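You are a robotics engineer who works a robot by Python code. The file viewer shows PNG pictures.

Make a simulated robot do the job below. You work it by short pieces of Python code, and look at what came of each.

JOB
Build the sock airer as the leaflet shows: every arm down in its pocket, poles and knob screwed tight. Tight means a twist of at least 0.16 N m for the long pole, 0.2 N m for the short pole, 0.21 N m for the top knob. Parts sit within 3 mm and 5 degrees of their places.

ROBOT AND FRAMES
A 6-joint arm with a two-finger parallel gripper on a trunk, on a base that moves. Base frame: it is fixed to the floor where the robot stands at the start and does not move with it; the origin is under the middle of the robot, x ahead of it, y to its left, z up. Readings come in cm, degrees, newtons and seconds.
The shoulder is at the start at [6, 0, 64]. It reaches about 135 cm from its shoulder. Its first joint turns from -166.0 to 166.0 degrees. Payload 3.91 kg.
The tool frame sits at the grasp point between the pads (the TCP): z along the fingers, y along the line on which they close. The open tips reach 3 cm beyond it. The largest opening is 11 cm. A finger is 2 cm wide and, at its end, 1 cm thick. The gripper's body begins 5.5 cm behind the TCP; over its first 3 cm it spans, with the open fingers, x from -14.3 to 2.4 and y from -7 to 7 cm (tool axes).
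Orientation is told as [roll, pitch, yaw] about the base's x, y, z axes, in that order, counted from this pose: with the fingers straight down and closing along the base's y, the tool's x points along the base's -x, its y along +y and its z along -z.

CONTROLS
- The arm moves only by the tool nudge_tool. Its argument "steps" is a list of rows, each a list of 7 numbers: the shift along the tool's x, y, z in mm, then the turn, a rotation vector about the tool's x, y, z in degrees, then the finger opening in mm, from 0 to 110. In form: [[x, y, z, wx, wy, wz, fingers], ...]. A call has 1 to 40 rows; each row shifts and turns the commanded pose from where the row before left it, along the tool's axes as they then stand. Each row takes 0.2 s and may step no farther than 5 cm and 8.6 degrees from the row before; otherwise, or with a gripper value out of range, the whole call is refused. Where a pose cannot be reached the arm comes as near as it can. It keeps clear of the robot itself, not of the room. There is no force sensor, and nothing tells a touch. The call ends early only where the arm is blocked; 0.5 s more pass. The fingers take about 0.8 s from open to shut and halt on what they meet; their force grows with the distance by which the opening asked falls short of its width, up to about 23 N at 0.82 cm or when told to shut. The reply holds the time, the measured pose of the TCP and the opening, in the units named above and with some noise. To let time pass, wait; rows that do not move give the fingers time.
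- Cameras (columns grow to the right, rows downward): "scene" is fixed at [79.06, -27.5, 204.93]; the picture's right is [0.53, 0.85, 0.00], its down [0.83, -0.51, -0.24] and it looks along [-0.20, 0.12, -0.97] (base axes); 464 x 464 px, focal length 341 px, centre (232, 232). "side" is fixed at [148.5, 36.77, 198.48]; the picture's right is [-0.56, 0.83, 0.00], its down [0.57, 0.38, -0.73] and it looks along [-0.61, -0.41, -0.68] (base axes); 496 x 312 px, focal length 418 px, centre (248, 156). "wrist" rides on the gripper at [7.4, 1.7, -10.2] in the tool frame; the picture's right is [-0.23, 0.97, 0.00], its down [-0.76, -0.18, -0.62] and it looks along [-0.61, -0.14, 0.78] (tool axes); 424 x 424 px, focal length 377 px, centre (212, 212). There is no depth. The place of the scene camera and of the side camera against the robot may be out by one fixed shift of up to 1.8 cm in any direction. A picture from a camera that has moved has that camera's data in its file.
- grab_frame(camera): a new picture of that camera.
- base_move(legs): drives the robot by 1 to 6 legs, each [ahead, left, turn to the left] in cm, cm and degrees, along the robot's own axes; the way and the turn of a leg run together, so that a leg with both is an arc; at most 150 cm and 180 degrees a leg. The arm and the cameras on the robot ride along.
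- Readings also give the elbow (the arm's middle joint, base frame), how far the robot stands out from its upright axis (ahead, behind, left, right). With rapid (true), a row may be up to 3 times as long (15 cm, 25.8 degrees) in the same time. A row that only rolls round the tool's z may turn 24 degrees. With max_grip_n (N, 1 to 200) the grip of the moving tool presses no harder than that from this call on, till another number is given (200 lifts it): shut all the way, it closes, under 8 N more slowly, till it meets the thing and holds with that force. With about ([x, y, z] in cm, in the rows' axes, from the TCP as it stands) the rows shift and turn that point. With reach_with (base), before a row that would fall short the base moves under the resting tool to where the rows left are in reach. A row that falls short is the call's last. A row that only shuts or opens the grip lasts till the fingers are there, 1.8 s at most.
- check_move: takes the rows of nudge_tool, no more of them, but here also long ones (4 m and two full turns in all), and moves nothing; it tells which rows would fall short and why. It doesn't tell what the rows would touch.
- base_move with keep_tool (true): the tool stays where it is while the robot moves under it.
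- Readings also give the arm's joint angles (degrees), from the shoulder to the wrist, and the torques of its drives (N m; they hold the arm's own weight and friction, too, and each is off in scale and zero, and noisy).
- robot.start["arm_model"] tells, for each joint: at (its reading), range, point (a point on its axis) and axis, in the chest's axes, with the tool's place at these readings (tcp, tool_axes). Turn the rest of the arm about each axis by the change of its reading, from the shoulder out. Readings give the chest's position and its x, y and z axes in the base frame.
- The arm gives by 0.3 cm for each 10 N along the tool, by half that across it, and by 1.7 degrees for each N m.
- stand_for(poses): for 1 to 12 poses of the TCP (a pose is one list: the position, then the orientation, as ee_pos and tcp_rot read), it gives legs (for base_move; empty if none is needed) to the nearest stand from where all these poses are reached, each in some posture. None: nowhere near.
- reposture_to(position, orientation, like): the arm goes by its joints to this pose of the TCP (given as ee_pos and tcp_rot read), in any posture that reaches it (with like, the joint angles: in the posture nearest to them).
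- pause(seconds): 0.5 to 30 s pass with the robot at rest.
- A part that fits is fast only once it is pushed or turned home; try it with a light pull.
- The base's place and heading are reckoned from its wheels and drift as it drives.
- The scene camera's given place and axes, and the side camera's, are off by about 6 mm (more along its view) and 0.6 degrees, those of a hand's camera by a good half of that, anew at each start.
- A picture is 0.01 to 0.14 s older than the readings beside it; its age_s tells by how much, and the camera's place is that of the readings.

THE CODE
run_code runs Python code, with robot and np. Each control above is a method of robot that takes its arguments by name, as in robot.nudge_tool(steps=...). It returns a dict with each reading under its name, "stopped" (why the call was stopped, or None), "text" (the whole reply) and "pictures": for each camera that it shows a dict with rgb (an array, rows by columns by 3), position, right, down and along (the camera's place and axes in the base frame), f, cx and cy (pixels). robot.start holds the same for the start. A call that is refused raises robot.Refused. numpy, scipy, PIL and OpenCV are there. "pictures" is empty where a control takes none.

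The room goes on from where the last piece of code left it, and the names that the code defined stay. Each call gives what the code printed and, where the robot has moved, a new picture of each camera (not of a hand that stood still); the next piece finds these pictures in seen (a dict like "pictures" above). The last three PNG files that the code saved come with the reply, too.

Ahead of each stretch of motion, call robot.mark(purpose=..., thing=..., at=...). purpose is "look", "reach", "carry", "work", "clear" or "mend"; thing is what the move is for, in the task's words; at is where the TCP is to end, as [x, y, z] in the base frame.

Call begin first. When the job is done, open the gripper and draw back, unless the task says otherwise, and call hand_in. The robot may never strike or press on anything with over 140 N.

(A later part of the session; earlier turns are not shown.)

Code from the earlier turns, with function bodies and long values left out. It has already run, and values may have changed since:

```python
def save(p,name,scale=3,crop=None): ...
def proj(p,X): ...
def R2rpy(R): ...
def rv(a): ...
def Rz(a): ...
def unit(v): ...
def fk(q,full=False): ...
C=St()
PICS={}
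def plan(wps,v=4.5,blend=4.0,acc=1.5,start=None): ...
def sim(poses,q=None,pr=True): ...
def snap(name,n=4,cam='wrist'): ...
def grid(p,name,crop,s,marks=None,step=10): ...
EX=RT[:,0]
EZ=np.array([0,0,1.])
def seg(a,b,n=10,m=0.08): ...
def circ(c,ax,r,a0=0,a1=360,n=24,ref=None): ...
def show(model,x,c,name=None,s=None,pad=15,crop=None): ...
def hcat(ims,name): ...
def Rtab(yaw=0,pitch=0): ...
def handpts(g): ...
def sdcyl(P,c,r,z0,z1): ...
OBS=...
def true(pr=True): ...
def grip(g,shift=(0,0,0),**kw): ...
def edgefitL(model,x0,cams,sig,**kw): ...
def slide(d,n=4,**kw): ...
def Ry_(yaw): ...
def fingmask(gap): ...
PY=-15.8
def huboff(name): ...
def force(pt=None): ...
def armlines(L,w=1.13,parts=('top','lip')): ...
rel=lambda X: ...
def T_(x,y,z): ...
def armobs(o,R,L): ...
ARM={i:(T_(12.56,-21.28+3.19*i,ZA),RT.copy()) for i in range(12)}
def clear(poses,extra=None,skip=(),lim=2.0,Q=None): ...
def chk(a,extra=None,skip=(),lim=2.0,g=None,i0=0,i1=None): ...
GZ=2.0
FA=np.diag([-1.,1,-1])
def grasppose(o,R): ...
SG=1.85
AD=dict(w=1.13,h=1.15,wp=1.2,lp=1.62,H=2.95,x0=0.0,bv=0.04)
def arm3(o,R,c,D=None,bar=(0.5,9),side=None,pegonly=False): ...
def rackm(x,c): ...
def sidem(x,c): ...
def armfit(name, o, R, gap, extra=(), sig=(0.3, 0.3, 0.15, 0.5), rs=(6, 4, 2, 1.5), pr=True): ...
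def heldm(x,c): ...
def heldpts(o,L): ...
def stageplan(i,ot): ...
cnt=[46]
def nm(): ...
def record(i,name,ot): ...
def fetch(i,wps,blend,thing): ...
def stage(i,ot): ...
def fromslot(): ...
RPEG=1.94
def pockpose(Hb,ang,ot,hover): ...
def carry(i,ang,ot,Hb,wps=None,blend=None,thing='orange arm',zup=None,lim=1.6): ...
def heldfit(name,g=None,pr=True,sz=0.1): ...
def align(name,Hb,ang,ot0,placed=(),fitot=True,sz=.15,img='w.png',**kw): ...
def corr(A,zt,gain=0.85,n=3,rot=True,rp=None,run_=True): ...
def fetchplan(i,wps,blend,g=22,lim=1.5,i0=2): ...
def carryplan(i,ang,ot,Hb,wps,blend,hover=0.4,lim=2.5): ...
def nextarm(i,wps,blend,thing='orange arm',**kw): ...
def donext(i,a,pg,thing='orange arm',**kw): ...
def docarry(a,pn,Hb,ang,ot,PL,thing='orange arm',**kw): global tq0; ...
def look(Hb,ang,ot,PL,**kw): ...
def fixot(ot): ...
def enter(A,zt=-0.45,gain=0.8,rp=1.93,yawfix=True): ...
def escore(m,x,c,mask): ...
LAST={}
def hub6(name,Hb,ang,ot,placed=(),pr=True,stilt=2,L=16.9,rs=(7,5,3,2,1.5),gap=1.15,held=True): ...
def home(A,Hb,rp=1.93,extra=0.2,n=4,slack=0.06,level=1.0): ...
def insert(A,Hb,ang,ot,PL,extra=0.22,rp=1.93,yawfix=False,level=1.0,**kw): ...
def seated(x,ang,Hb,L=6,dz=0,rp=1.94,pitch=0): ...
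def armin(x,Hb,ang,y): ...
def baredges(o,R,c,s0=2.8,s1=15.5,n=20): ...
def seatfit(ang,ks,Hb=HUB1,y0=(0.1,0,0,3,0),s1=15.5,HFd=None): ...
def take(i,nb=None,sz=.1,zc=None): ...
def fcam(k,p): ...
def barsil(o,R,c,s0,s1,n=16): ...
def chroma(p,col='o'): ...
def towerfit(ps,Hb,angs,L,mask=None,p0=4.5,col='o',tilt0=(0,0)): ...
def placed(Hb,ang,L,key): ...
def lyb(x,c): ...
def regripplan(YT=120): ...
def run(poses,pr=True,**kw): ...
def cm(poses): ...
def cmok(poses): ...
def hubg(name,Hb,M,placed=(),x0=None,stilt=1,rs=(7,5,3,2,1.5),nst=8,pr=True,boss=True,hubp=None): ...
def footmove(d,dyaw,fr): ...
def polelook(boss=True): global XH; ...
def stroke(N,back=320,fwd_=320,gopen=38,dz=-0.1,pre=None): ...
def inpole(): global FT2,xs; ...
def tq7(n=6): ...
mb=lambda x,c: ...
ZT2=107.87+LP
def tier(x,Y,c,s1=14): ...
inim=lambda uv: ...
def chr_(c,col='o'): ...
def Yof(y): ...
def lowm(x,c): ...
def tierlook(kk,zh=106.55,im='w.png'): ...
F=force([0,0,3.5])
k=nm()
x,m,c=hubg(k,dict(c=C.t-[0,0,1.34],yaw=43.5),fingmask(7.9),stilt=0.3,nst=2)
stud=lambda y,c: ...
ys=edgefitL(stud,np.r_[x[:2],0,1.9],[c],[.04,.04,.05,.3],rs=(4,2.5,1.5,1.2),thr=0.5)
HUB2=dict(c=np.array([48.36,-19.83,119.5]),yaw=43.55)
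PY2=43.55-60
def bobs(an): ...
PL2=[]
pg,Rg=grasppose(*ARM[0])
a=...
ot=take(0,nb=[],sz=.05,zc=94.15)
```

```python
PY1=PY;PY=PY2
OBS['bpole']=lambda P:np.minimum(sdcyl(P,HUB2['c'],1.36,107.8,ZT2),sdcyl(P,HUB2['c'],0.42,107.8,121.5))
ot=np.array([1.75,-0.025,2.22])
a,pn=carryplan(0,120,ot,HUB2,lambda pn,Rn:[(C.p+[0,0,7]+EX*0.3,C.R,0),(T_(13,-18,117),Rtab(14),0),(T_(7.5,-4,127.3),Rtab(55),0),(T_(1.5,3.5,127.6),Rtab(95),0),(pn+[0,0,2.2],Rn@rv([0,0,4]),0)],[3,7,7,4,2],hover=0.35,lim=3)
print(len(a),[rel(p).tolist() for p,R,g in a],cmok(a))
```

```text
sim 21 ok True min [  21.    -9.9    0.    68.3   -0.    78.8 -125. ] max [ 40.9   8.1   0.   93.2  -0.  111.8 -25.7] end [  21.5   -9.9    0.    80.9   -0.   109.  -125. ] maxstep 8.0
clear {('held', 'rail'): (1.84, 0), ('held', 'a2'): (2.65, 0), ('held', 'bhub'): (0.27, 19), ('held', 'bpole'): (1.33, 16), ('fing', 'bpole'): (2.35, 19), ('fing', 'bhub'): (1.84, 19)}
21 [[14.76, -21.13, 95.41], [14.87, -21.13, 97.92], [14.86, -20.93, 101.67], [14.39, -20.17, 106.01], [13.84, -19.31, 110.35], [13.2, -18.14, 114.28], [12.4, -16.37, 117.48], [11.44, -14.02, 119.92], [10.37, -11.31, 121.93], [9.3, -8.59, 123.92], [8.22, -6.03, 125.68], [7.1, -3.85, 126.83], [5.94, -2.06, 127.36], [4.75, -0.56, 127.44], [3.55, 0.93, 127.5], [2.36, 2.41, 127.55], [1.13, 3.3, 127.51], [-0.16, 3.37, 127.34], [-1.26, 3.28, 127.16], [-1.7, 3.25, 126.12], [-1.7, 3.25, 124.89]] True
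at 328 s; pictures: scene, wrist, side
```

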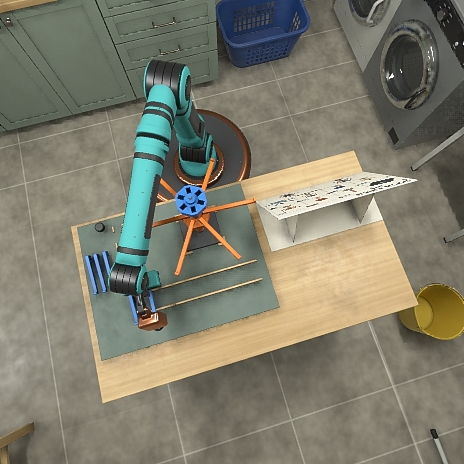

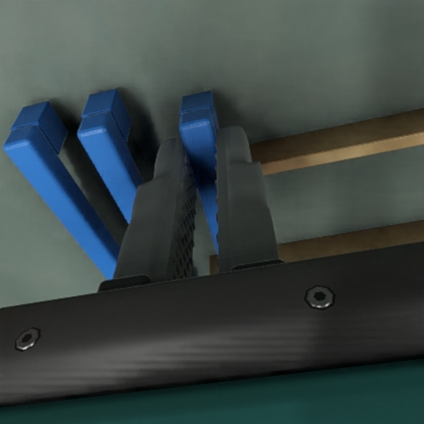

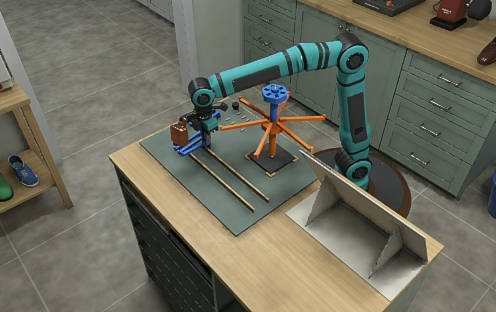

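```python
LAST.clear();A=docarry(a,pn,HUB2,120,ot,PL2,thing='blue arm')
```

```text
t 333.1 stop None pos [47.25, -16.07, 125.25] err [-0.16  0.18  0.36] [-0.17 -0.14  0.25] gap 1.1 q [21.5, -10.3, 0.0, 80.7, -0.1, 109.4, -125.2] tq [-0.29, -14.64, -1.6, -16.09, 0.14, 0.05, 0.05]
true [ 47.09 -16.2  125.2 ] true-cmd [-0.32  0.05  0.31] [-0.25 -0.14  0.12]
fit [ 48.128 -19.637 119.415  43.931  -0.032  -0.013] n 116 medres 0.1 inl 0.95
scores [np.float64(19.4), np.float64(19.4), np.float64(19.4), np.float64(19.4), np.float64(19.4), np.float64(19.4), np.float64(19.4), np.float64(19.4), np.float64(11.5), np.float64(8.6)]
hub [ 48.13 -19.64 119.41  43.93  -0.03  -0.01] ot [ 1.75 -0.02  2.22] peg bottom inner edge in pocket frame [1.813 0.158 0.672] rot [-0.07  0.24 -0.26]
at 333 s; pictures: scene, wrist, side, w.png
```

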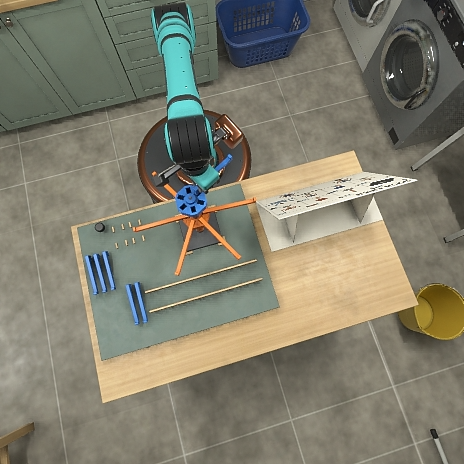

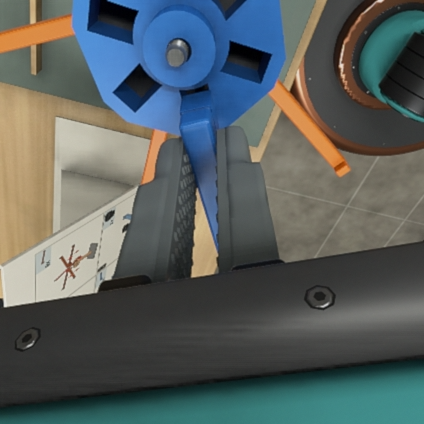

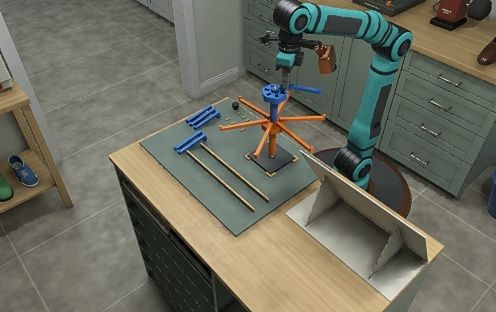

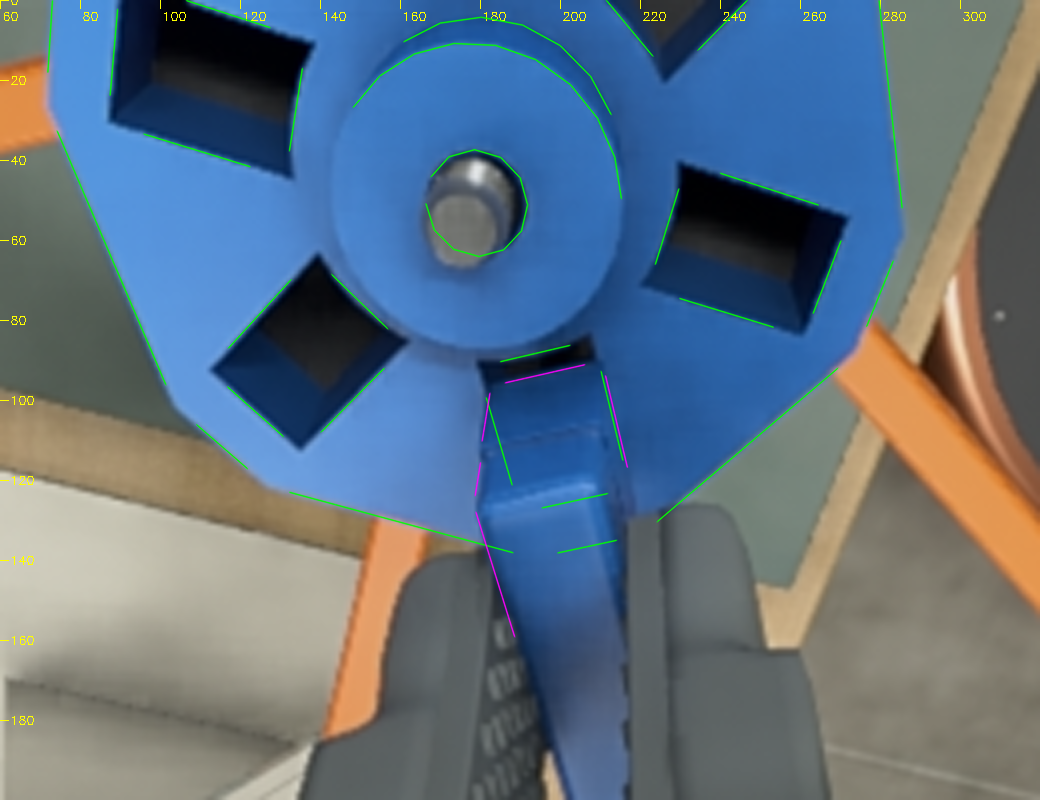

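```python
A=insert(A,HUB2,120,ot,PL2,extra=0.22)
```

```text
enter d [0.1  0.12 0.  ] w 0 z0 0.67
t 334.2 stop None pos [47.4, -15.95, 124.09] err [-0.11  0.18  0.32] [-0.12  0.07  0.15] gap 1.1 q [21.2, -10.7, 0.0, 82.3, -0.1, 108.2, -124.8] tq [0.35, -14.23, -0.79, -16.96, 0.16, 0.19, 0.02]
F [ 0.36 -0.13 -1.08]
fit [ 48.236 -19.703 119.422  42.895   0.022  -0.057] n 112 medres 0.09 inl 0.96
scores [np.float64(19.5), np.float64(19.5), np.float64(19.5), np.float64(19.5), np.float64(19.5), np.float64(19.5), np.float64(19.5), np.float64(19.5), np.float64(19.5), np.float64(19.5), np.float64(11.7)]
hub [ 48.24 -19.7  119.42  42.9    0.02  -0.06] ot [ 1.75 -0.02  2.22] peg bottom inner edge in pocket frame [ 1.951 -0.04  -0.446] rot [-0.03  0.27  0.57]
home d [-0.05 -0.03 -1.5 ] turn 0
t 335.3 stop None pos [47.27, -15.95, 122.75] err [-0.19  0.21  0.48] [-0.19 -0.05  0.15] gap 1.1 q [21.1, -11.2, 0.0, 84.2, -0.2, 106.6, -124.8] tq [-0.49, -10.75, -1.31, -13.2, 0.01, 0.13, 0.01]
F [0.15 0.51 6.22]
fit [ 48.129 -19.712 119.523  42.519  -1.865  -0.656] n 121 medres 0.13 inl 0.94
scores [np.float64(19.7), np.float64(19.7), np.float64(19.7), np.float64(19.7), np.float64(19.7), np.float64(19.7), np.float64(19.7), np.float64(19.7), np.float64(19.7), np.float64(12.7), np.float64(7.3)]
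hub [ 48.13 -19.71 119.52  42.52  -1.86  -0.66] ot [ 1.75 -0.02  2.22] peg bottom inner edge in pocket frame [ 1.942 -0.034 -1.758] rot [ 0.07 -1.51  1.1 ]
at 335 s; pictures: scene, wrist, side, w.png
```

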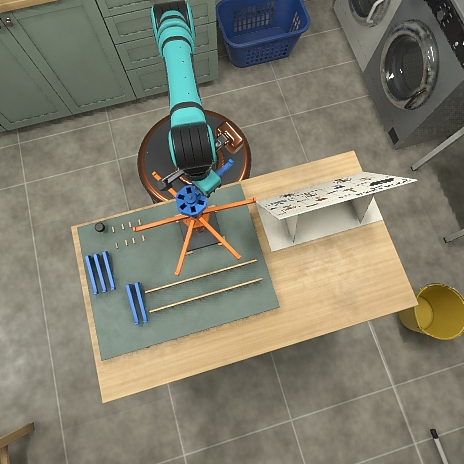

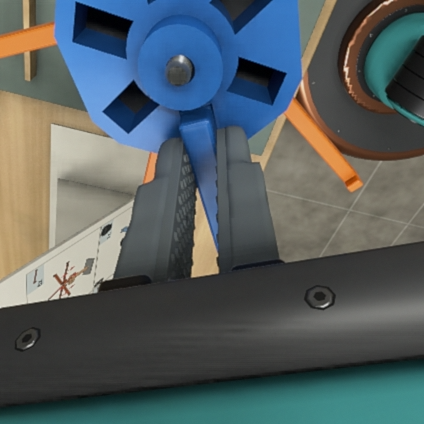

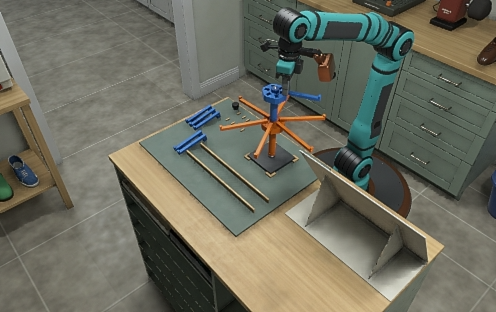

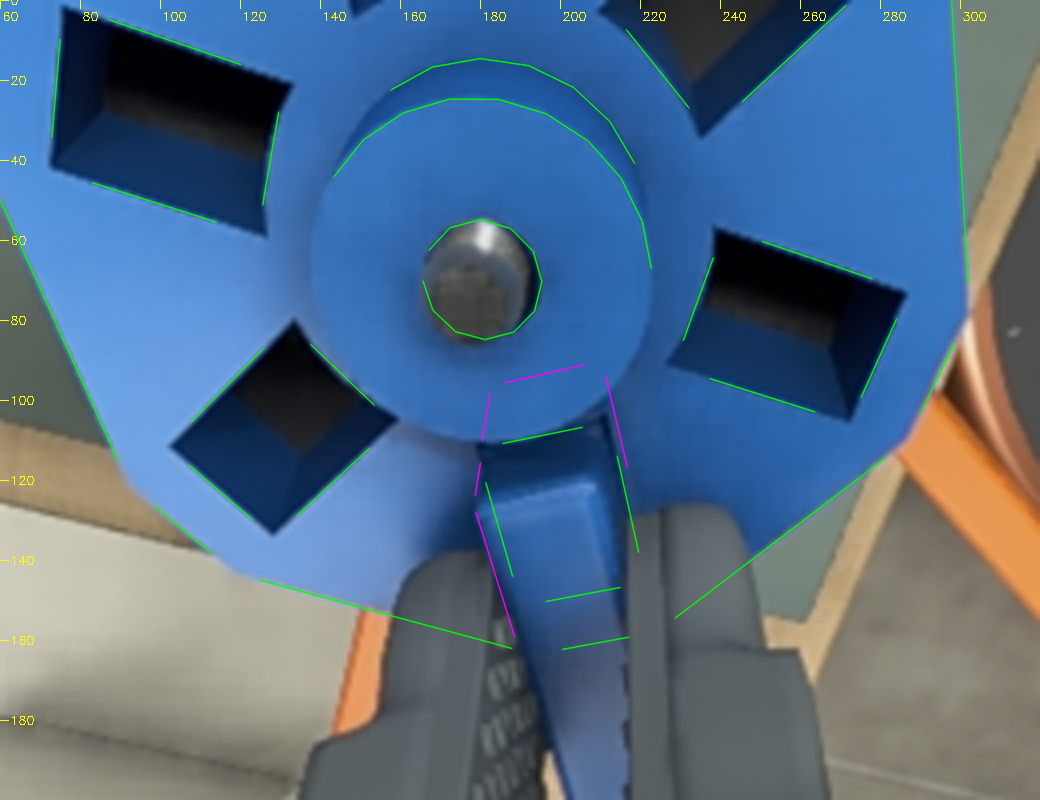

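```python
def bplaced(an): OBS['b%d'%an]=bobs(an);PL2.append(an)
bplaced(120)
zs=np.mean([ARM[i][0][2] for i in(5,7,8,10)]);print(zs,[(i,rel(ARM[i][0]).tolist(),np.round(R2rpy(ARM[i][1]@FA),1).tolist()) for i in(2,5,7,8,10)])
for i in(2,5,7,8,10): ARM[i]=(np.r_[ARM[i][0][:2],zs],ARM[i][1])
def take2(i,zc=93.6,g=20,yb=0.0,nb=()):
    true(False);k=nm();snap(k,6)
    ot,x,m,c=armfit(k,*ARM[i],g/10+.05,[],sig=(.3,.3,.03,.7),rs=(9,6,4,2,1.5));print('in tool',ot.round(2),'yaw',x[3].round(2))
    C.im=show(m,x,c,None,s=3,crop=(60,40,340,280))
    d=c['R']@(ot-[SG,yb,GZ]);dh=d-C.R[:,2]*(d@C.R[:,2]);assert np.linalg.norm(dh)<0.7,d
    dv=C.R[:,2]*(zc-C.p[2]-dh[2])/C.R[2,2]
    run([(C.p+dh*0.8+dv*0.25,C.R,g),(C.p+dh*0.8+dv*0.7,C.R,g),(C.p+dh*0.8+dv,C.R,g),(C.p+dh*0.8+dv,C.R,0)])
    assert 1.0<C.r['finger_gap']<1.25
    true(False);k=nm();snap(k,8);del OBS['a%d'%i]
    x,m,tc=heldfit(k,[SG,0,2.2],sz=.3);C.im2=show(m,x,tc,None,s=5,crop=(140,60,260,200));hcat([C.im,C.im2],'w.png');return x[:3]
def nextb(i,wps,blend,g=20,**kw):
    g0=C.g;C.g=22
    try: a,pg=fetchplan(i,wps,blend,g=g,**kw)
    finally: C.g=g0
    print([rel(p).tolist() for p,R,g_ in a]);assert cmok(a);return a,pg
def donextb(i,a,pg,**kw):
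    robot.mark(purpose='clear',thing='blue arm',at=(C.p+[0,0,4]).round(1).tolist())
    grip(22)
    robot.mark(purpose='reach',thing='blue arm',at=pg.round(1).tolist())
    run(a);return take2(i,**kw)
a,pg=nextb(2,[(C.p+[0,0,4.4],C.R,22),(T_(6,-7,126.6),Rtab(55,2),22),(T_(13.5,-22.5,116),Rtab(6,7),22)],[2.2,7,7,2.5],lim=3)
```

```text
91.9081293572417 [(2, [12.34, -24.88, 92.2], [-0.0, 9.0, -14.9]), (5, [12.23, -27.85, 91.87], [0.3, 9.0, -14.9]), (7, [-0.77, -33.04, 91.91], [0.4, 8.7, -15.1]), (8, [-0.92, -36.08, 91.94], [0.2, 9.1, -14.8]), (10, [-1.06, -38.81, 91.91], [0.3, 8.8, -15.2])]
sim 22 ok True min [  21.3  -10.4    0.    68.5   -4.2   87.7 -124.9] max [ 42.4  12.5   0.   87.8  -0.  111.2 -27.1] end [ 42.4  12.5   0.   87.8  -4.2  87.7 -27.1] maxstep 6.900000000000006
clear {('fing', 'bpole'): (2.14, 2), ('fing', 'bhub'): (2.93, 3), ('fing', 'b120'): (2.94, 1), ('fing', 'rail'): (1.14, 19), ('fing', 'a5'): (0.94, 19), ('fing', 'a2'): (0.7, 19)}
[[-1.68, 3.35, 123.64], [-1.59, 3.23, 125.97], [-0.86, 2.24, 126.66], [0.11, 0.94, 126.65], [1.08, -0.37, 126.65], [2.05, -1.68, 126.64], [3.02, -2.98, 126.63], [3.99, -4.29, 126.62], [4.97, -5.64, 126.55], [6.02, -7.33, 125.99], [7.15, -9.42, 124.89], [8.36, -11.87, 123.27], [9.58, -14.4, 121.54], [10.81, -16.93, 119.81], [12.01, -19.42, 118.02], [12.99, -21.43, 115.55], [13.69, -22.81, 112.2], [14.12, -23.6, 108.0], [14.46, -24.21, 103.56], [14.76, -24.75, 99.49], [14.83, -24.87, 96.77], [14.83, -24.87, 95.4]]
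at 335 s; pictures: scene, wrist, side
```

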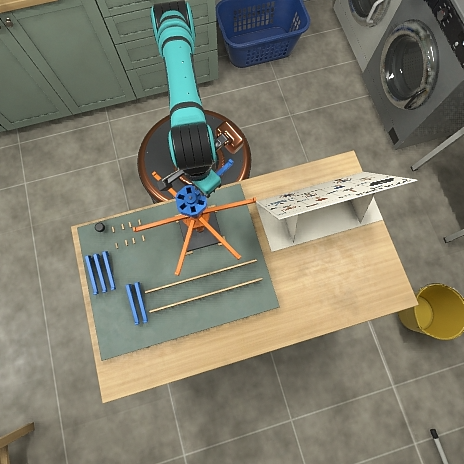

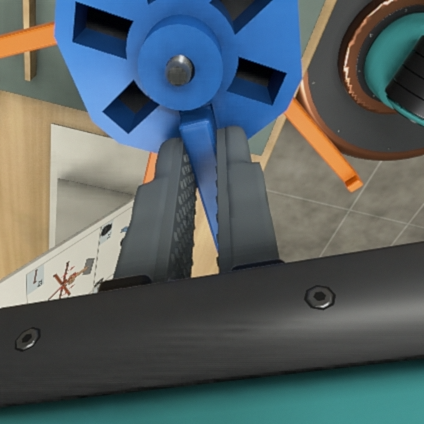

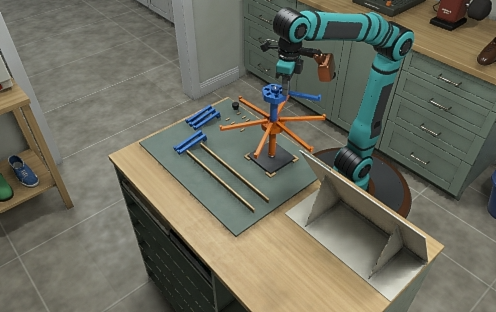

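```python
pg_,Rg_=grasppose(*ARM[2]);clear([(pg_+[0,0,0.2],Rg_,20)],lim=1)
ot=donextb(2,a,pg);print(ot)
def bcarry(i,ang,ot,wf,blend):
    a,pn=carryplan(i,ang,ot,HUB2,wf,blend,hover=0.35,lim=3);print(len(a),[rel(p).tolist() for p,R,g in a]);assert cmok(a);return a,pn
a,pn=bcarry(2,60,ot,lambda pn,Rn:[(C.p+[0,0,7]+EX*0.3,C.R,0),(T_(13,-20.5,117),Rtab(8,5),0),(T_(7.5,-3,127.3),Rtab(36),0),(pn+[0,0,2.3]+EX*0.3,Rn@rv([0,0,3]),0)],[3,7,7,2])
```

```text
clear {('fing', 'rail'): (0.47, 0), ('fing', 'a5'): (0.3, 0), ('fing', 'a2'): (0.4, 0)}
t 336.1 stop None pos [47.46, -15.98, 122.67] err [-0.    0.18  0.4 ] [-0.14  0.17  0.25] gap 2.24 q [21.2, -11.1, 0.0, 84.3, -0.2, 106.8, -124.9] tq [-0.17, -10.96, -0.82, -15.86, 0.08, 0.22, 0.05]
t 341.0 stop None pos [56.2, -47.22, 95.54] err [0.15 0.48 0.14] [ 0.31 -0.14  0.44] gap 2.11 q [42.2, 11.7, 0.0, 88.4, -3.9, 87.7, -27.3] tq [0.15, -38.11, -1.02, -19.55, 0.15, -0.03, 0.06]
fit [-0.072  0.009  0.006 -0.41 ] n 33 medres 0.14 inl 0.97
in tool [ 1.84 -0.46  3.92] yaw -0.41
t 342.5 stop None pos [55.73, -47.78, 93.91] err [0.04 0.2  0.31] [-0.19 -0.11  0.42] gap 1.13 q [42.6, 12.0, 0.0, 89.9, -4.4, 85.7, -27.6] tq [0.83, -37.05, -0.57, -17.99, -0.06, -0.01, 0.08]
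fit [ 1.828 -0.072  2.172  0.    -0.   ] n 32 medres 0.16 inl 0.72
[ 1.82828081 -0.07205713  2.17178978]
sim 16 ok True min [ 20.9  -6.5   0.   68.3  -4.2  87.1 -64.5] max [ 42.7  12.6   0.   88.3  -0.  111.4 -27.3] end [ 21.   -6.5   0.   77.8  -0.  108.7 -64.5] maxstep 4.899999999999999
clear {('fing', 'a5'): (2.78, 0), ('held', 'rail'): (2.3, 0), ('held', 'a5'): (1.52, 0), ('held', 'bhub'): (0.27, 14), ('held', 'bpole'): (1.57, 12), ('held', 'b120'): (0.95, 14), ('fing', 'bpole'): (2.41, 14), ('fing', 'bhub'): (1.86, 14), ('fing', 'b120'): (1.53, 14)}
16 [[14.61, -25.23, 94.83], [14.72, -25.23, 97.3], [14.73, -24.97, 100.96], [14.34, -23.92, 105.16], [13.87, -22.71, 109.34], [13.33, -21.28, 113.33], [12.6, -19.12, 116.7], [11.65, -16.19, 119.43], [10.53, -12.63, 121.63], [9.38, -8.99, 123.77], [8.17, -5.44, 125.75], [6.62, -2.31, 126.92], [4.7, 0.37, 127.22], [2.94, 2.49, 127.16], [2.15, 3.28, 126.07], [1.99, 3.28, 124.84]]
at 343 s; pictures: scene, wrist, side, w.png
```

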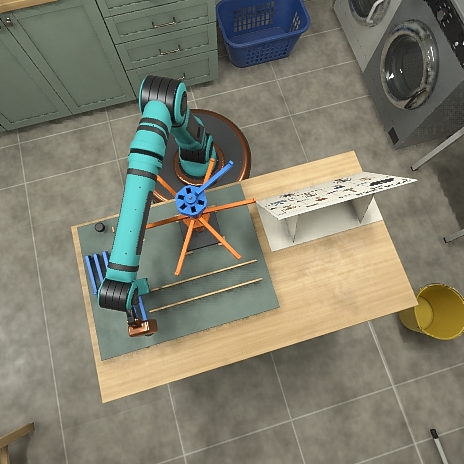

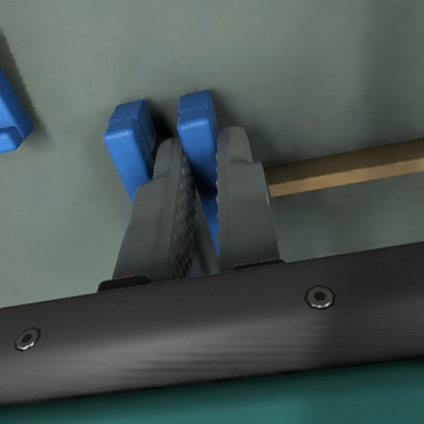

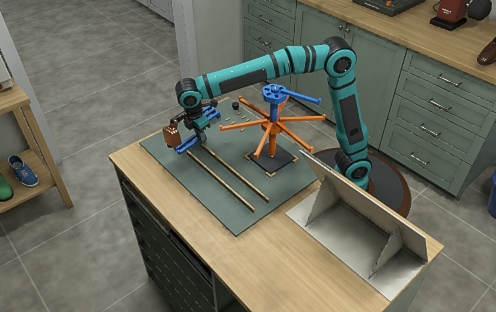

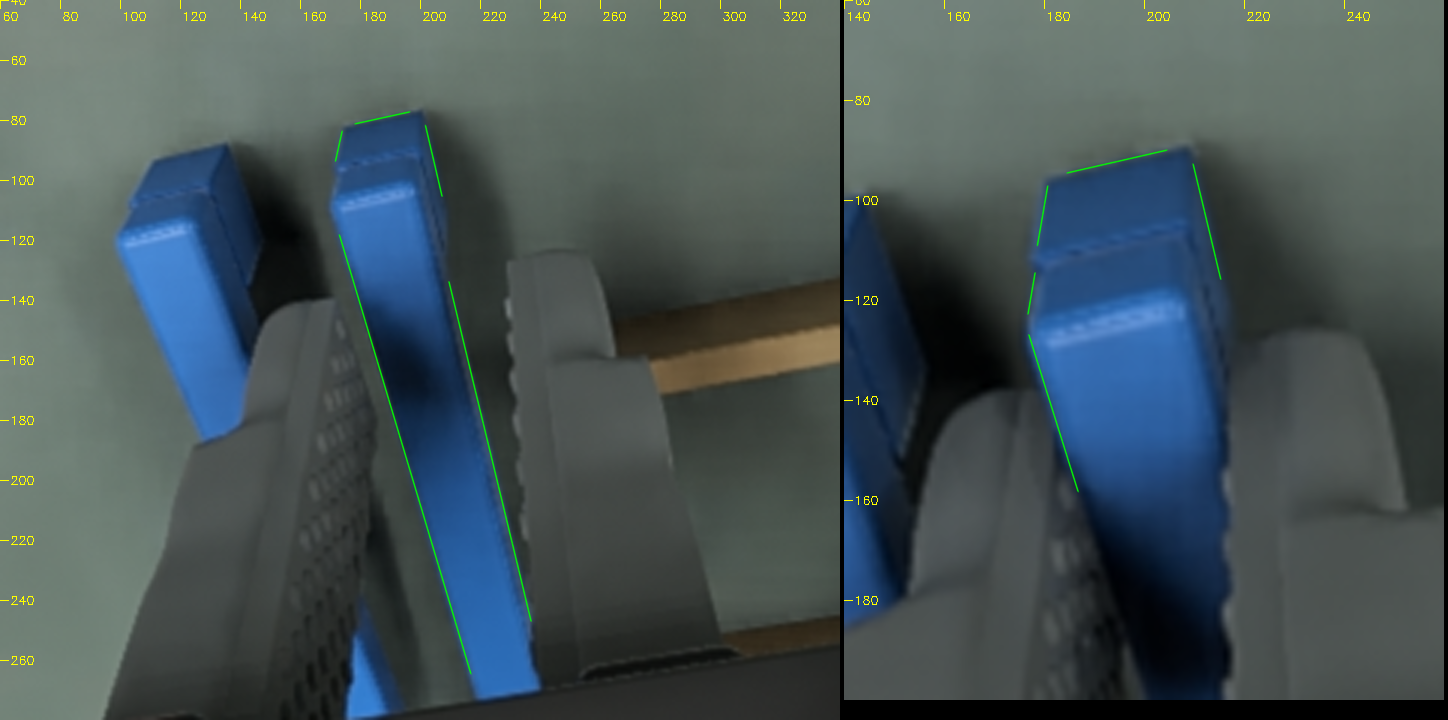

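```python
ot=np.array([1.82,-0.04,2.2])
A=docarry(a,pn,HUB2,60,ot,PL2,thing='blue arm')
```

```text
t 346.2 stop None pos [51.12, -17.15, 125.17] err [0.14 0.03 0.33] [-0.07 -0.07  0.15] gap 1.13 q [20.7, -6.6, 0.0, 77.5, -0.2, 108.9, -64.5] tq [0.5, -17.72, -1.08, -17.77, 0.16, -0.08, 0.03]
true [ 51.07 -17.07 124.99] true-cmd [0.09 0.11 0.15] [-0.22  0.07  0.09]
fit [ 48.218 -19.634 119.411  43.727  -2.306  -0.627] n 84 medres 0.13 inl 0.9
scores [np.float64(19.8), np.float64(19.8), np.float64(19.8), np.float64(19.8), np.float64(19.8), np.float64(19.8), np.float64(19.8), np.float64(19.8), np.float64(19.8), np.float64(19.8), np.float64(13.0)]
hub [ 48.22 -19.63 119.41  43.73  -2.31  -0.63] ot [ 1.82 -0.04  2.2 ] peg bottom inner edge in pocket frame [ 1.987 -0.182  0.516] rot [ 1.98 -0.94 -0.08]
at 346 s; pictures: scene, wrist, side, w.png
```

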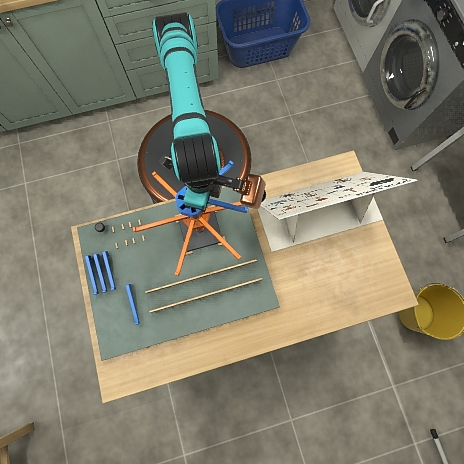

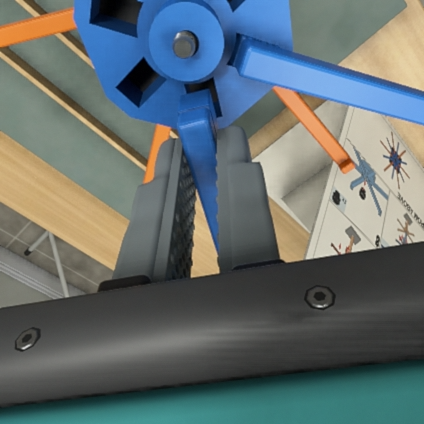

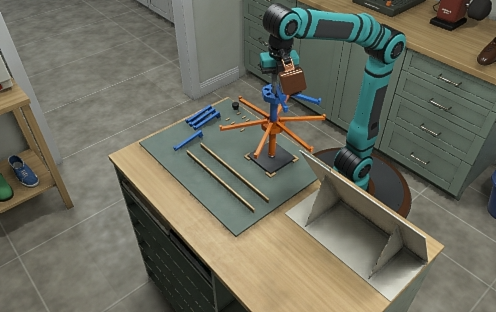

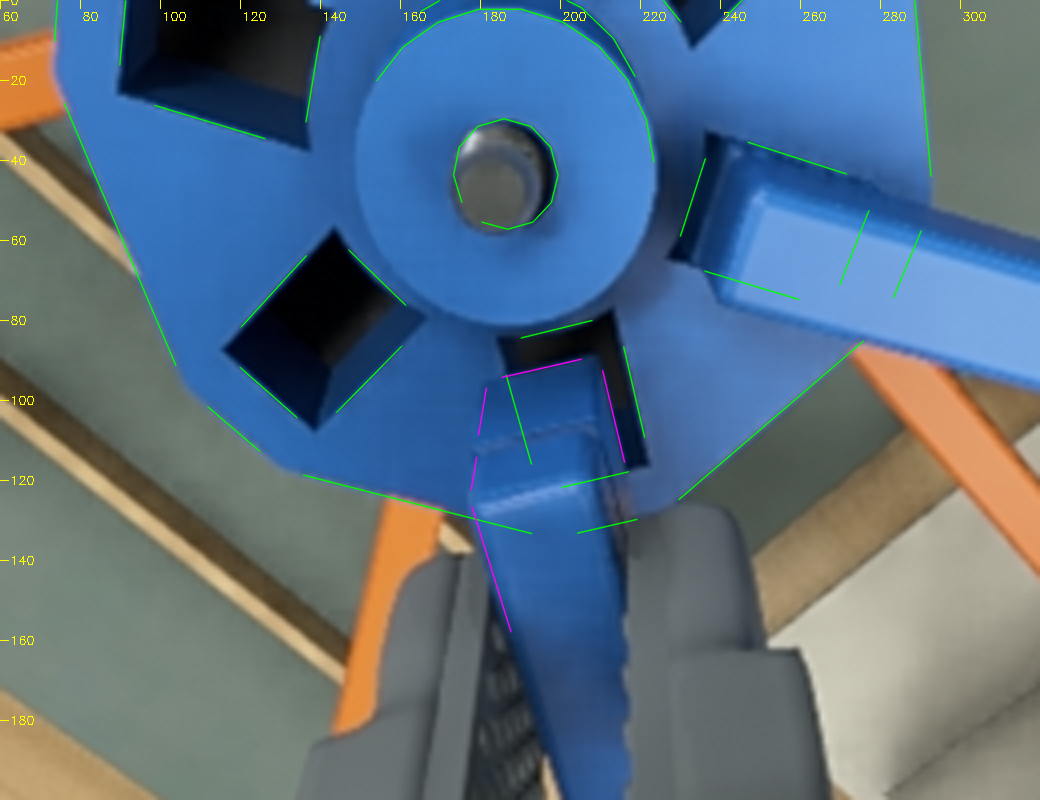

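```python
ot=np.array([1.82,-0.065,2.2]);A=align('w%d'%cnt[0],HUB2,60,ot,PL2,fitot=False,stilt=2)
A=insert(A,HUB2,60,ot,PL2,extra=0.2,level=0.5)
```

```text
fit [ 48.218 -19.634 119.411  43.728  -2.308  -0.627] n 85 medres 0.13 inl 0.91
scores [np.float64(19.8), np.float64(19.8), np.float64(19.8), np.float64(19.8), np.float64(19.8), np.float64(19.8), np.float64(19.8), np.float64(19.8), np.float64(19.8), np.float64(19.8), np.float64(13.0)]
hub [ 48.22 -19.63 119.41  43.73  -2.31  -0.63] ot [ 1.82 -0.06  2.2 ] peg bottom inner edge in pocket frame [ 1.988 -0.207  0.515] rot [ 1.99 -0.94 -0.08]
enter d [-0.14  0.07  0.  ] w 0 z0 0.53
t 347.2 stop None pos [50.8, -17.05, 124.38] err [-0.04  0.06  0.52] [-0.5  -0.06  0.25] gap 1.13 q [20.7, -7.3, 0.0, 78.9, -0.4, 108.0, -64.6] tq [-0.32, -14.52, -1.08, -13.4, 0.31, 0.23, 0.05]
F [ 0.82 -1.03  8.39]
fit [ 48.276 -19.719 119.55   43.676  -2.169   0.73 ] n 96 medres 0.11 inl 0.92
scores [np.float64(19.9), np.float64(19.9), np.float64(19.9), np.float64(19.9), np.float64(19.9), np.float64(19.9), np.float64(19.9), np.float64(19.9), np.float64(19.9), np.float64(19.9), np.float64(13.1)]
hub [ 48.28 -19.72 119.55  43.68  -2.17   0.73] ot [ 1.82 -0.06  2.2 ] peg bottom inner edge in pocket frame [ 1.722  0.068 -0.224] rot [ 0.71 -1.74 -0.02]
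NOT IN
at 347 s; pictures: scene, wrist, side, w.png
```

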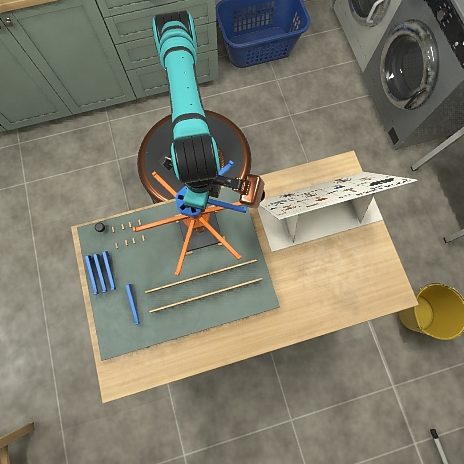

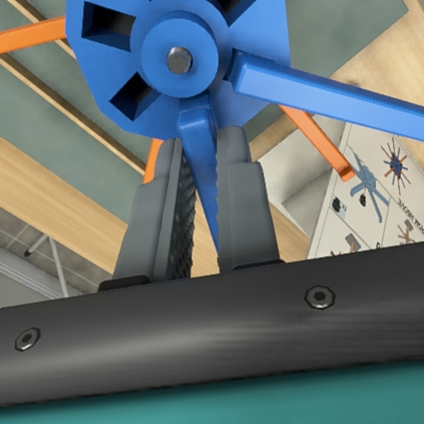

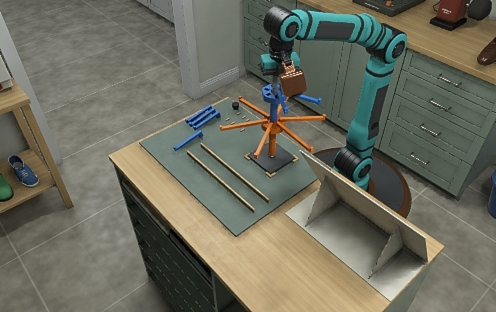

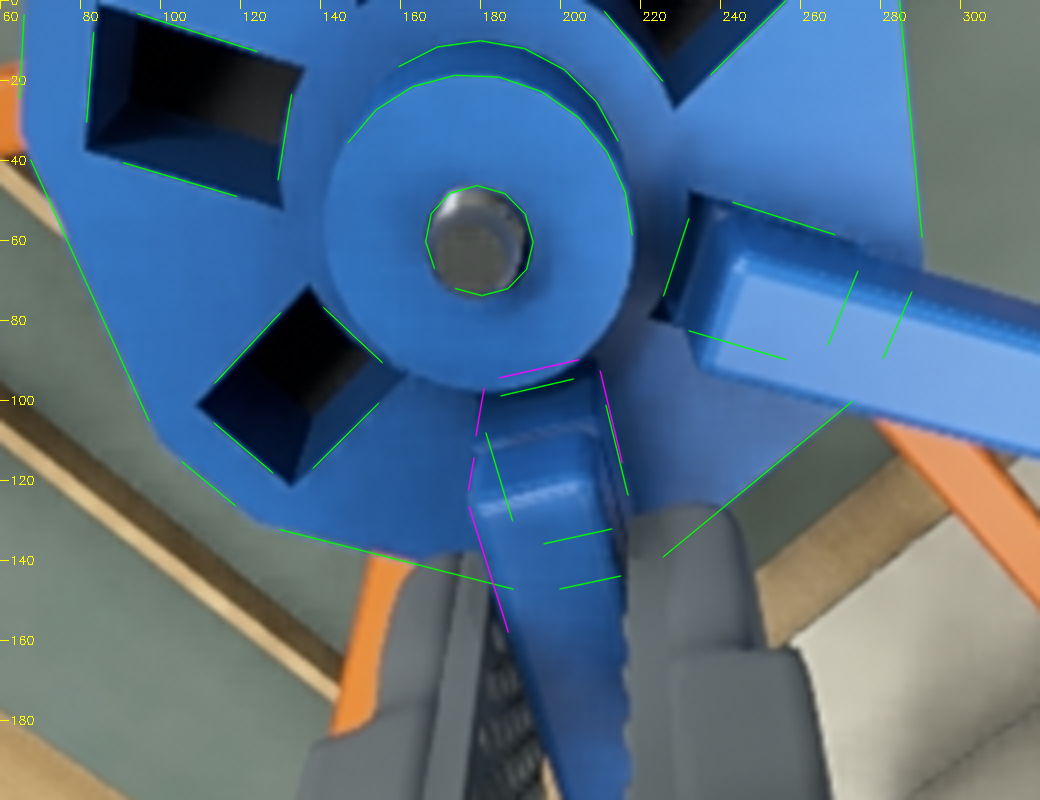

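```python
robot.mark(purpose='mend',thing='blue arm',at=(C.p+[0,0,0.4]).round(1).tolist())
e=unit(A['Rp'][:,0]*[1,1,0]);t=np.cross(EZ,e);p0=C.p.copy();d=e*0.13-t*0.04
run([(p0+[0,0,0.38],C.R,0),(p0+d+[0,0,0.42],C.R,0)]);A=look(HUB2,60,ot,PL2)
```

```text
t 348.0 stop None pos [50.83, -16.94, 124.41] err [-0.13  0.11  0.13] [-0.21  0.08  0.15] gap 1.13 q [20.7, -7.1, 0.0, 78.6, -0.2, 108.4, -64.4] tq [0.19, -16.94, -1.05, -17.18, 0.18, 0.13, 0.04]
F [ 0.65 -0.38  1.44]
fit [ 48.309 -19.681 119.628  43.711  -2.388  -0.431] n 88 medres 0.1 inl 0.94
scores [np.float64(19.6), np.float64(19.6), np.float64(19.6), np.float64(19.6), np.float64(19.6), np.float64(19.6), np.float64(19.6), np.float64(19.6), np.float64(19.6), np.float64(19.6), np.float64(8.5)]
hub [ 48.31 -19.68 119.63  43.71  -2.39  -0.43] ot [ 1.82 -0.06  2.2 ] peg bottom inner edge in pocket frame [ 1.866  0.102 -0.085] rot [ 1.91 -1.15 -0.13]
at 348 s; pictures: scene, wrist, side, w.png
```

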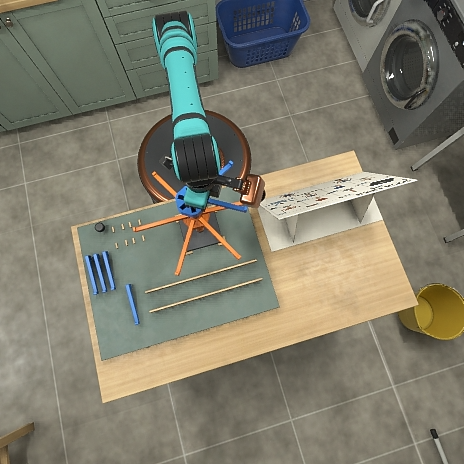

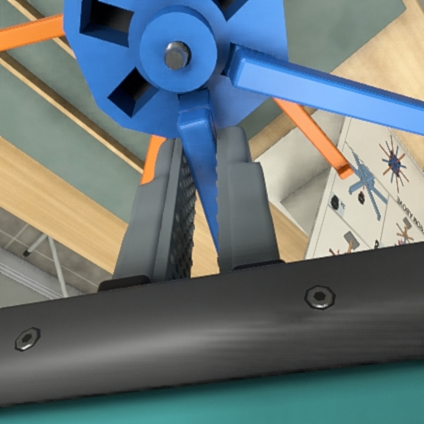

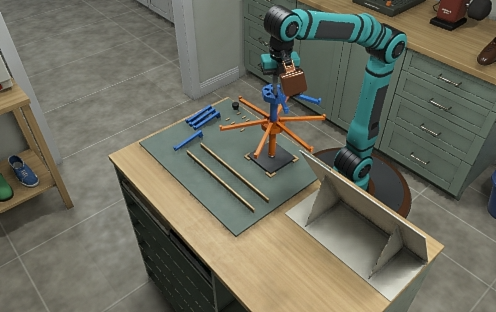

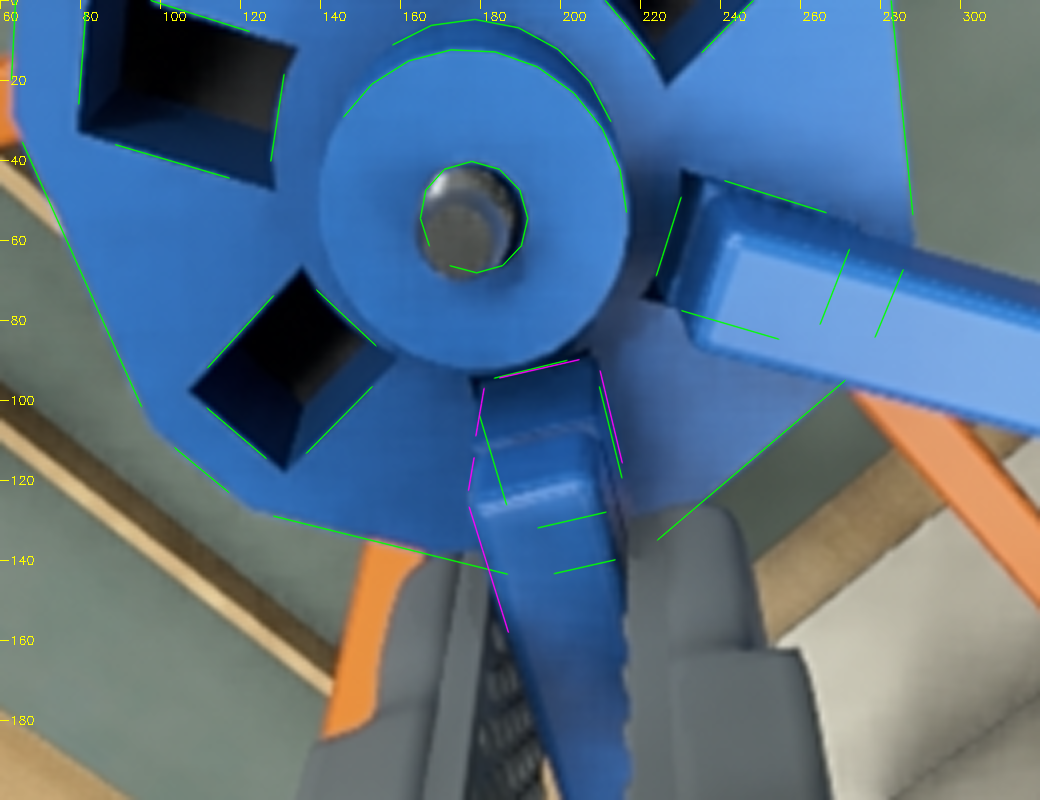

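```python
robot.mark(purpose='carry',thing='blue arm',at=(C.p-[0,0,1.8]).round(1).tolist())
p0=C.p.copy();d=e*0.06-t*0.06
run([(p0+d,C.R,0),(p0+d-[0,0,0.2],C.R,0),(p0+d-[0,0,0.45],C.R,0)]);A=look(HUB2,60,ot,PL2)
if force()[2]<4 and A['loc'][2]<-0.25:
    home(A,HUB2,1.93,0.2,level=0.5);A=look(HUB2,60,ot,PL2)
else: print('NOT IN')
```

```text
t 348.9 stop None pos [50.93, -16.97, 124.2] err [-0.11  0.08  0.37] [-0.29 -0.13  0.15] gap 1.13 q [20.6, -7.3, 0.0, 79.0, -0.2, 108.0, -64.4] tq [-0.3, -15.77, -1.28, -14.61, 0.22, 0.33, -0.01]
F [ 1.32 -0.87  6.04]
fit [ 48.282 -19.648 119.499  43.716  -2.6    -0.127] n 92 medres 0.12 inl 0.93
scores [np.float64(19.7), np.float64(19.7), np.float64(19.7), np.float64(19.7), np.float64(19.7), np.float64(19.7), np.float64(19.7), np.float64(19.7), np.float64(19.7), np.float64(19.7), np.float64(19.7)]
hub [ 48.28 -19.65 119.5   43.72  -2.6   -0.13] ot [ 1.82 -0.06  2.2 ] peg bottom inner edge in pocket frame [ 1.889  0.125 -0.285] rot [ 1.68 -1.43 -0.07]
NOT IN
at 349 s; pictures: scene, wrist, side, w.png
```

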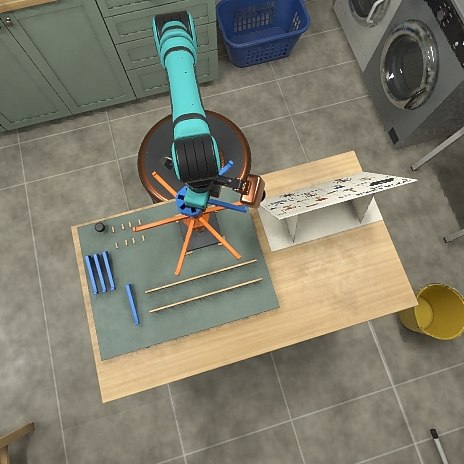

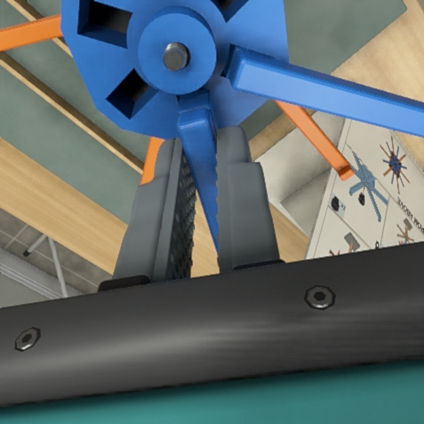

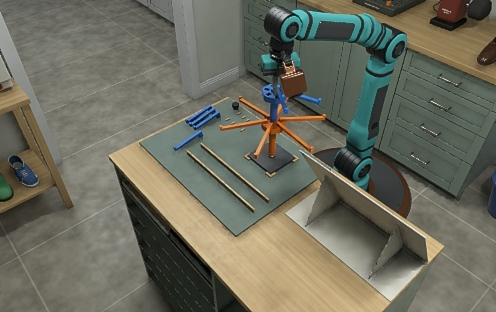

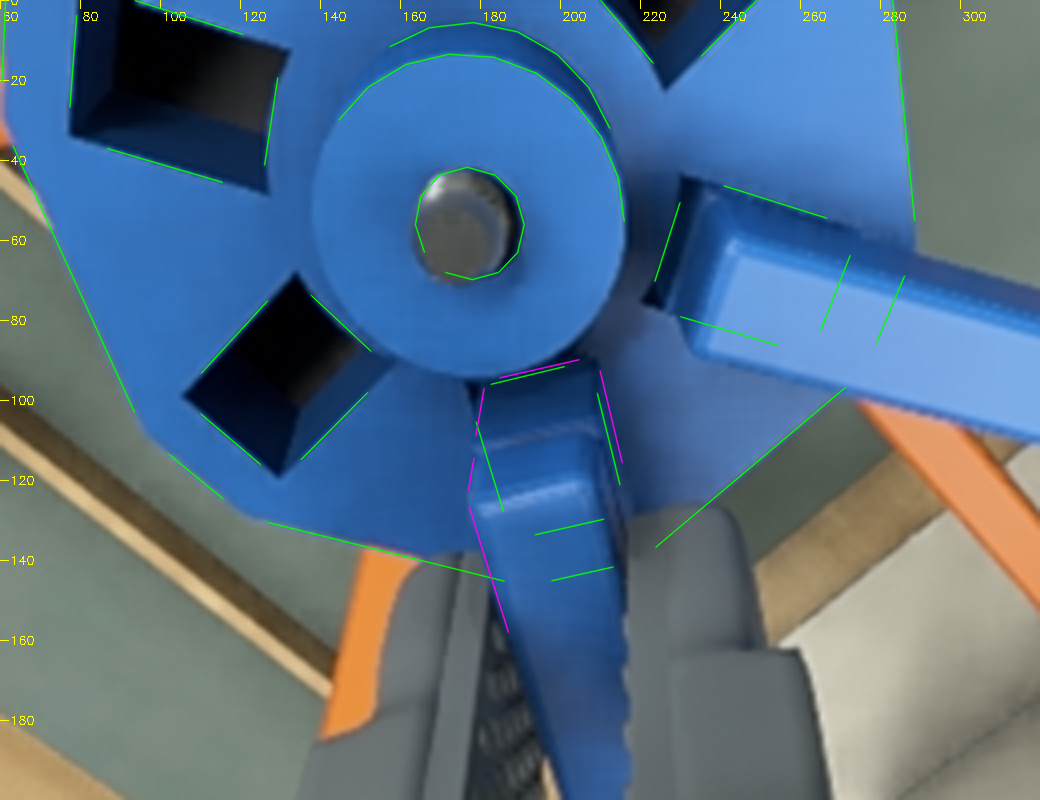

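```python
robot.mark(purpose='mend',thing='blue arm',at=(C.p-[0,0,1.5]).round(1).tolist())
p0=C.p.copy();d=e*0.04-t*0.115
run([(p0+[0,0,0.42],C.R,0),(p0+d+[0,0,0.42],C.R,0),(p0+d+[0,0,0.2],C.R,0),(p0+d-[0,0,0.03],C.R,0)]);A=look(HUB2,60,ot,PL2)
if force()[2]<4 and A['loc'][2]<-0.33:
    robot.mark(purpose='carry',thing='blue arm',at=(C.p-[0,0,1.4]).round(1).tolist())
    home(A,HUB2,1.93,0.2,level=0.5);A=look(HUB2,60,ot,PL2)
else: print('NOT IN')
```

```text
t 350.0 stop None pos [51.12, -17.14, 124.06] err [-0.03 -0.03  0.26] [-0.21 -0.07  0.15] gap 1.13 q [20.7, -7.1, 0.0, 79.1, -0.2, 107.8, -64.5] tq [0.94, -17.91, -1.19, -17.27, 0.11, -0.04, 0.03]
F [0.32 0.18 0.72]
fit [ 48.189 -19.808 119.429  43.762  -0.313  -0.222] n 87 medres 0.12 inl 0.93
scores [np.float64(19.5), np.float64(19.5), np.float64(19.5), np.float64(19.5), np.float64(19.5), np.float64(19.5), np.float64(19.5), np.float64(19.5), np.float64(19.5), np.float64(19.5), np.float64(13.1)]
hub [ 48.19 -19.81 119.43  43.76  -0.31  -0.22] ot [ 1.82 -0.06  2.2 ] peg bottom inner edge in pocket frame [ 1.969 -0.018 -0.429] rot [ 0.22  0.12 -0.11]
home d [-0.03 -0.02 -1.5 ] turn 0
t 351.2 stop None pos [50.84, -17.09, 122.68] err [-0.29  0.04  0.38] [-0.14 -0.14  0.15] gap 1.13 q [20.8, -7.8, 0.0, 81.3, -0.1, 106.2, -64.5] tq [0.78, -16.97, -0.97, -16.55, -0.31, 0.3, 0.0]
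F [2.02 1.27 2.46]
fit [ 48.16  -19.588 119.357  44.319   0.05   -0.215] n 95 medres 0.12 inl 0.92
scores [np.float64(19.5), np.float64(19.5), np.float64(19.5), np.float64(19.5), np.float64(19.5), np.float64(19.5), np.float64(19.5), np.float64(19.5), np.float64(12.3), np.float64(10.0), np.float64(7.6)]
hub [ 48.16 -19.59 119.36  44.32   0.05  -0.22] ot [ 1.82 -0.06  2.2 ] peg bottom inner edge in pocket frame [ 1.971  0.005 -1.9  ] rot [-0.03  0.2  -0.65]
at 351 s; pictures: scene, wrist, side, w.png
```

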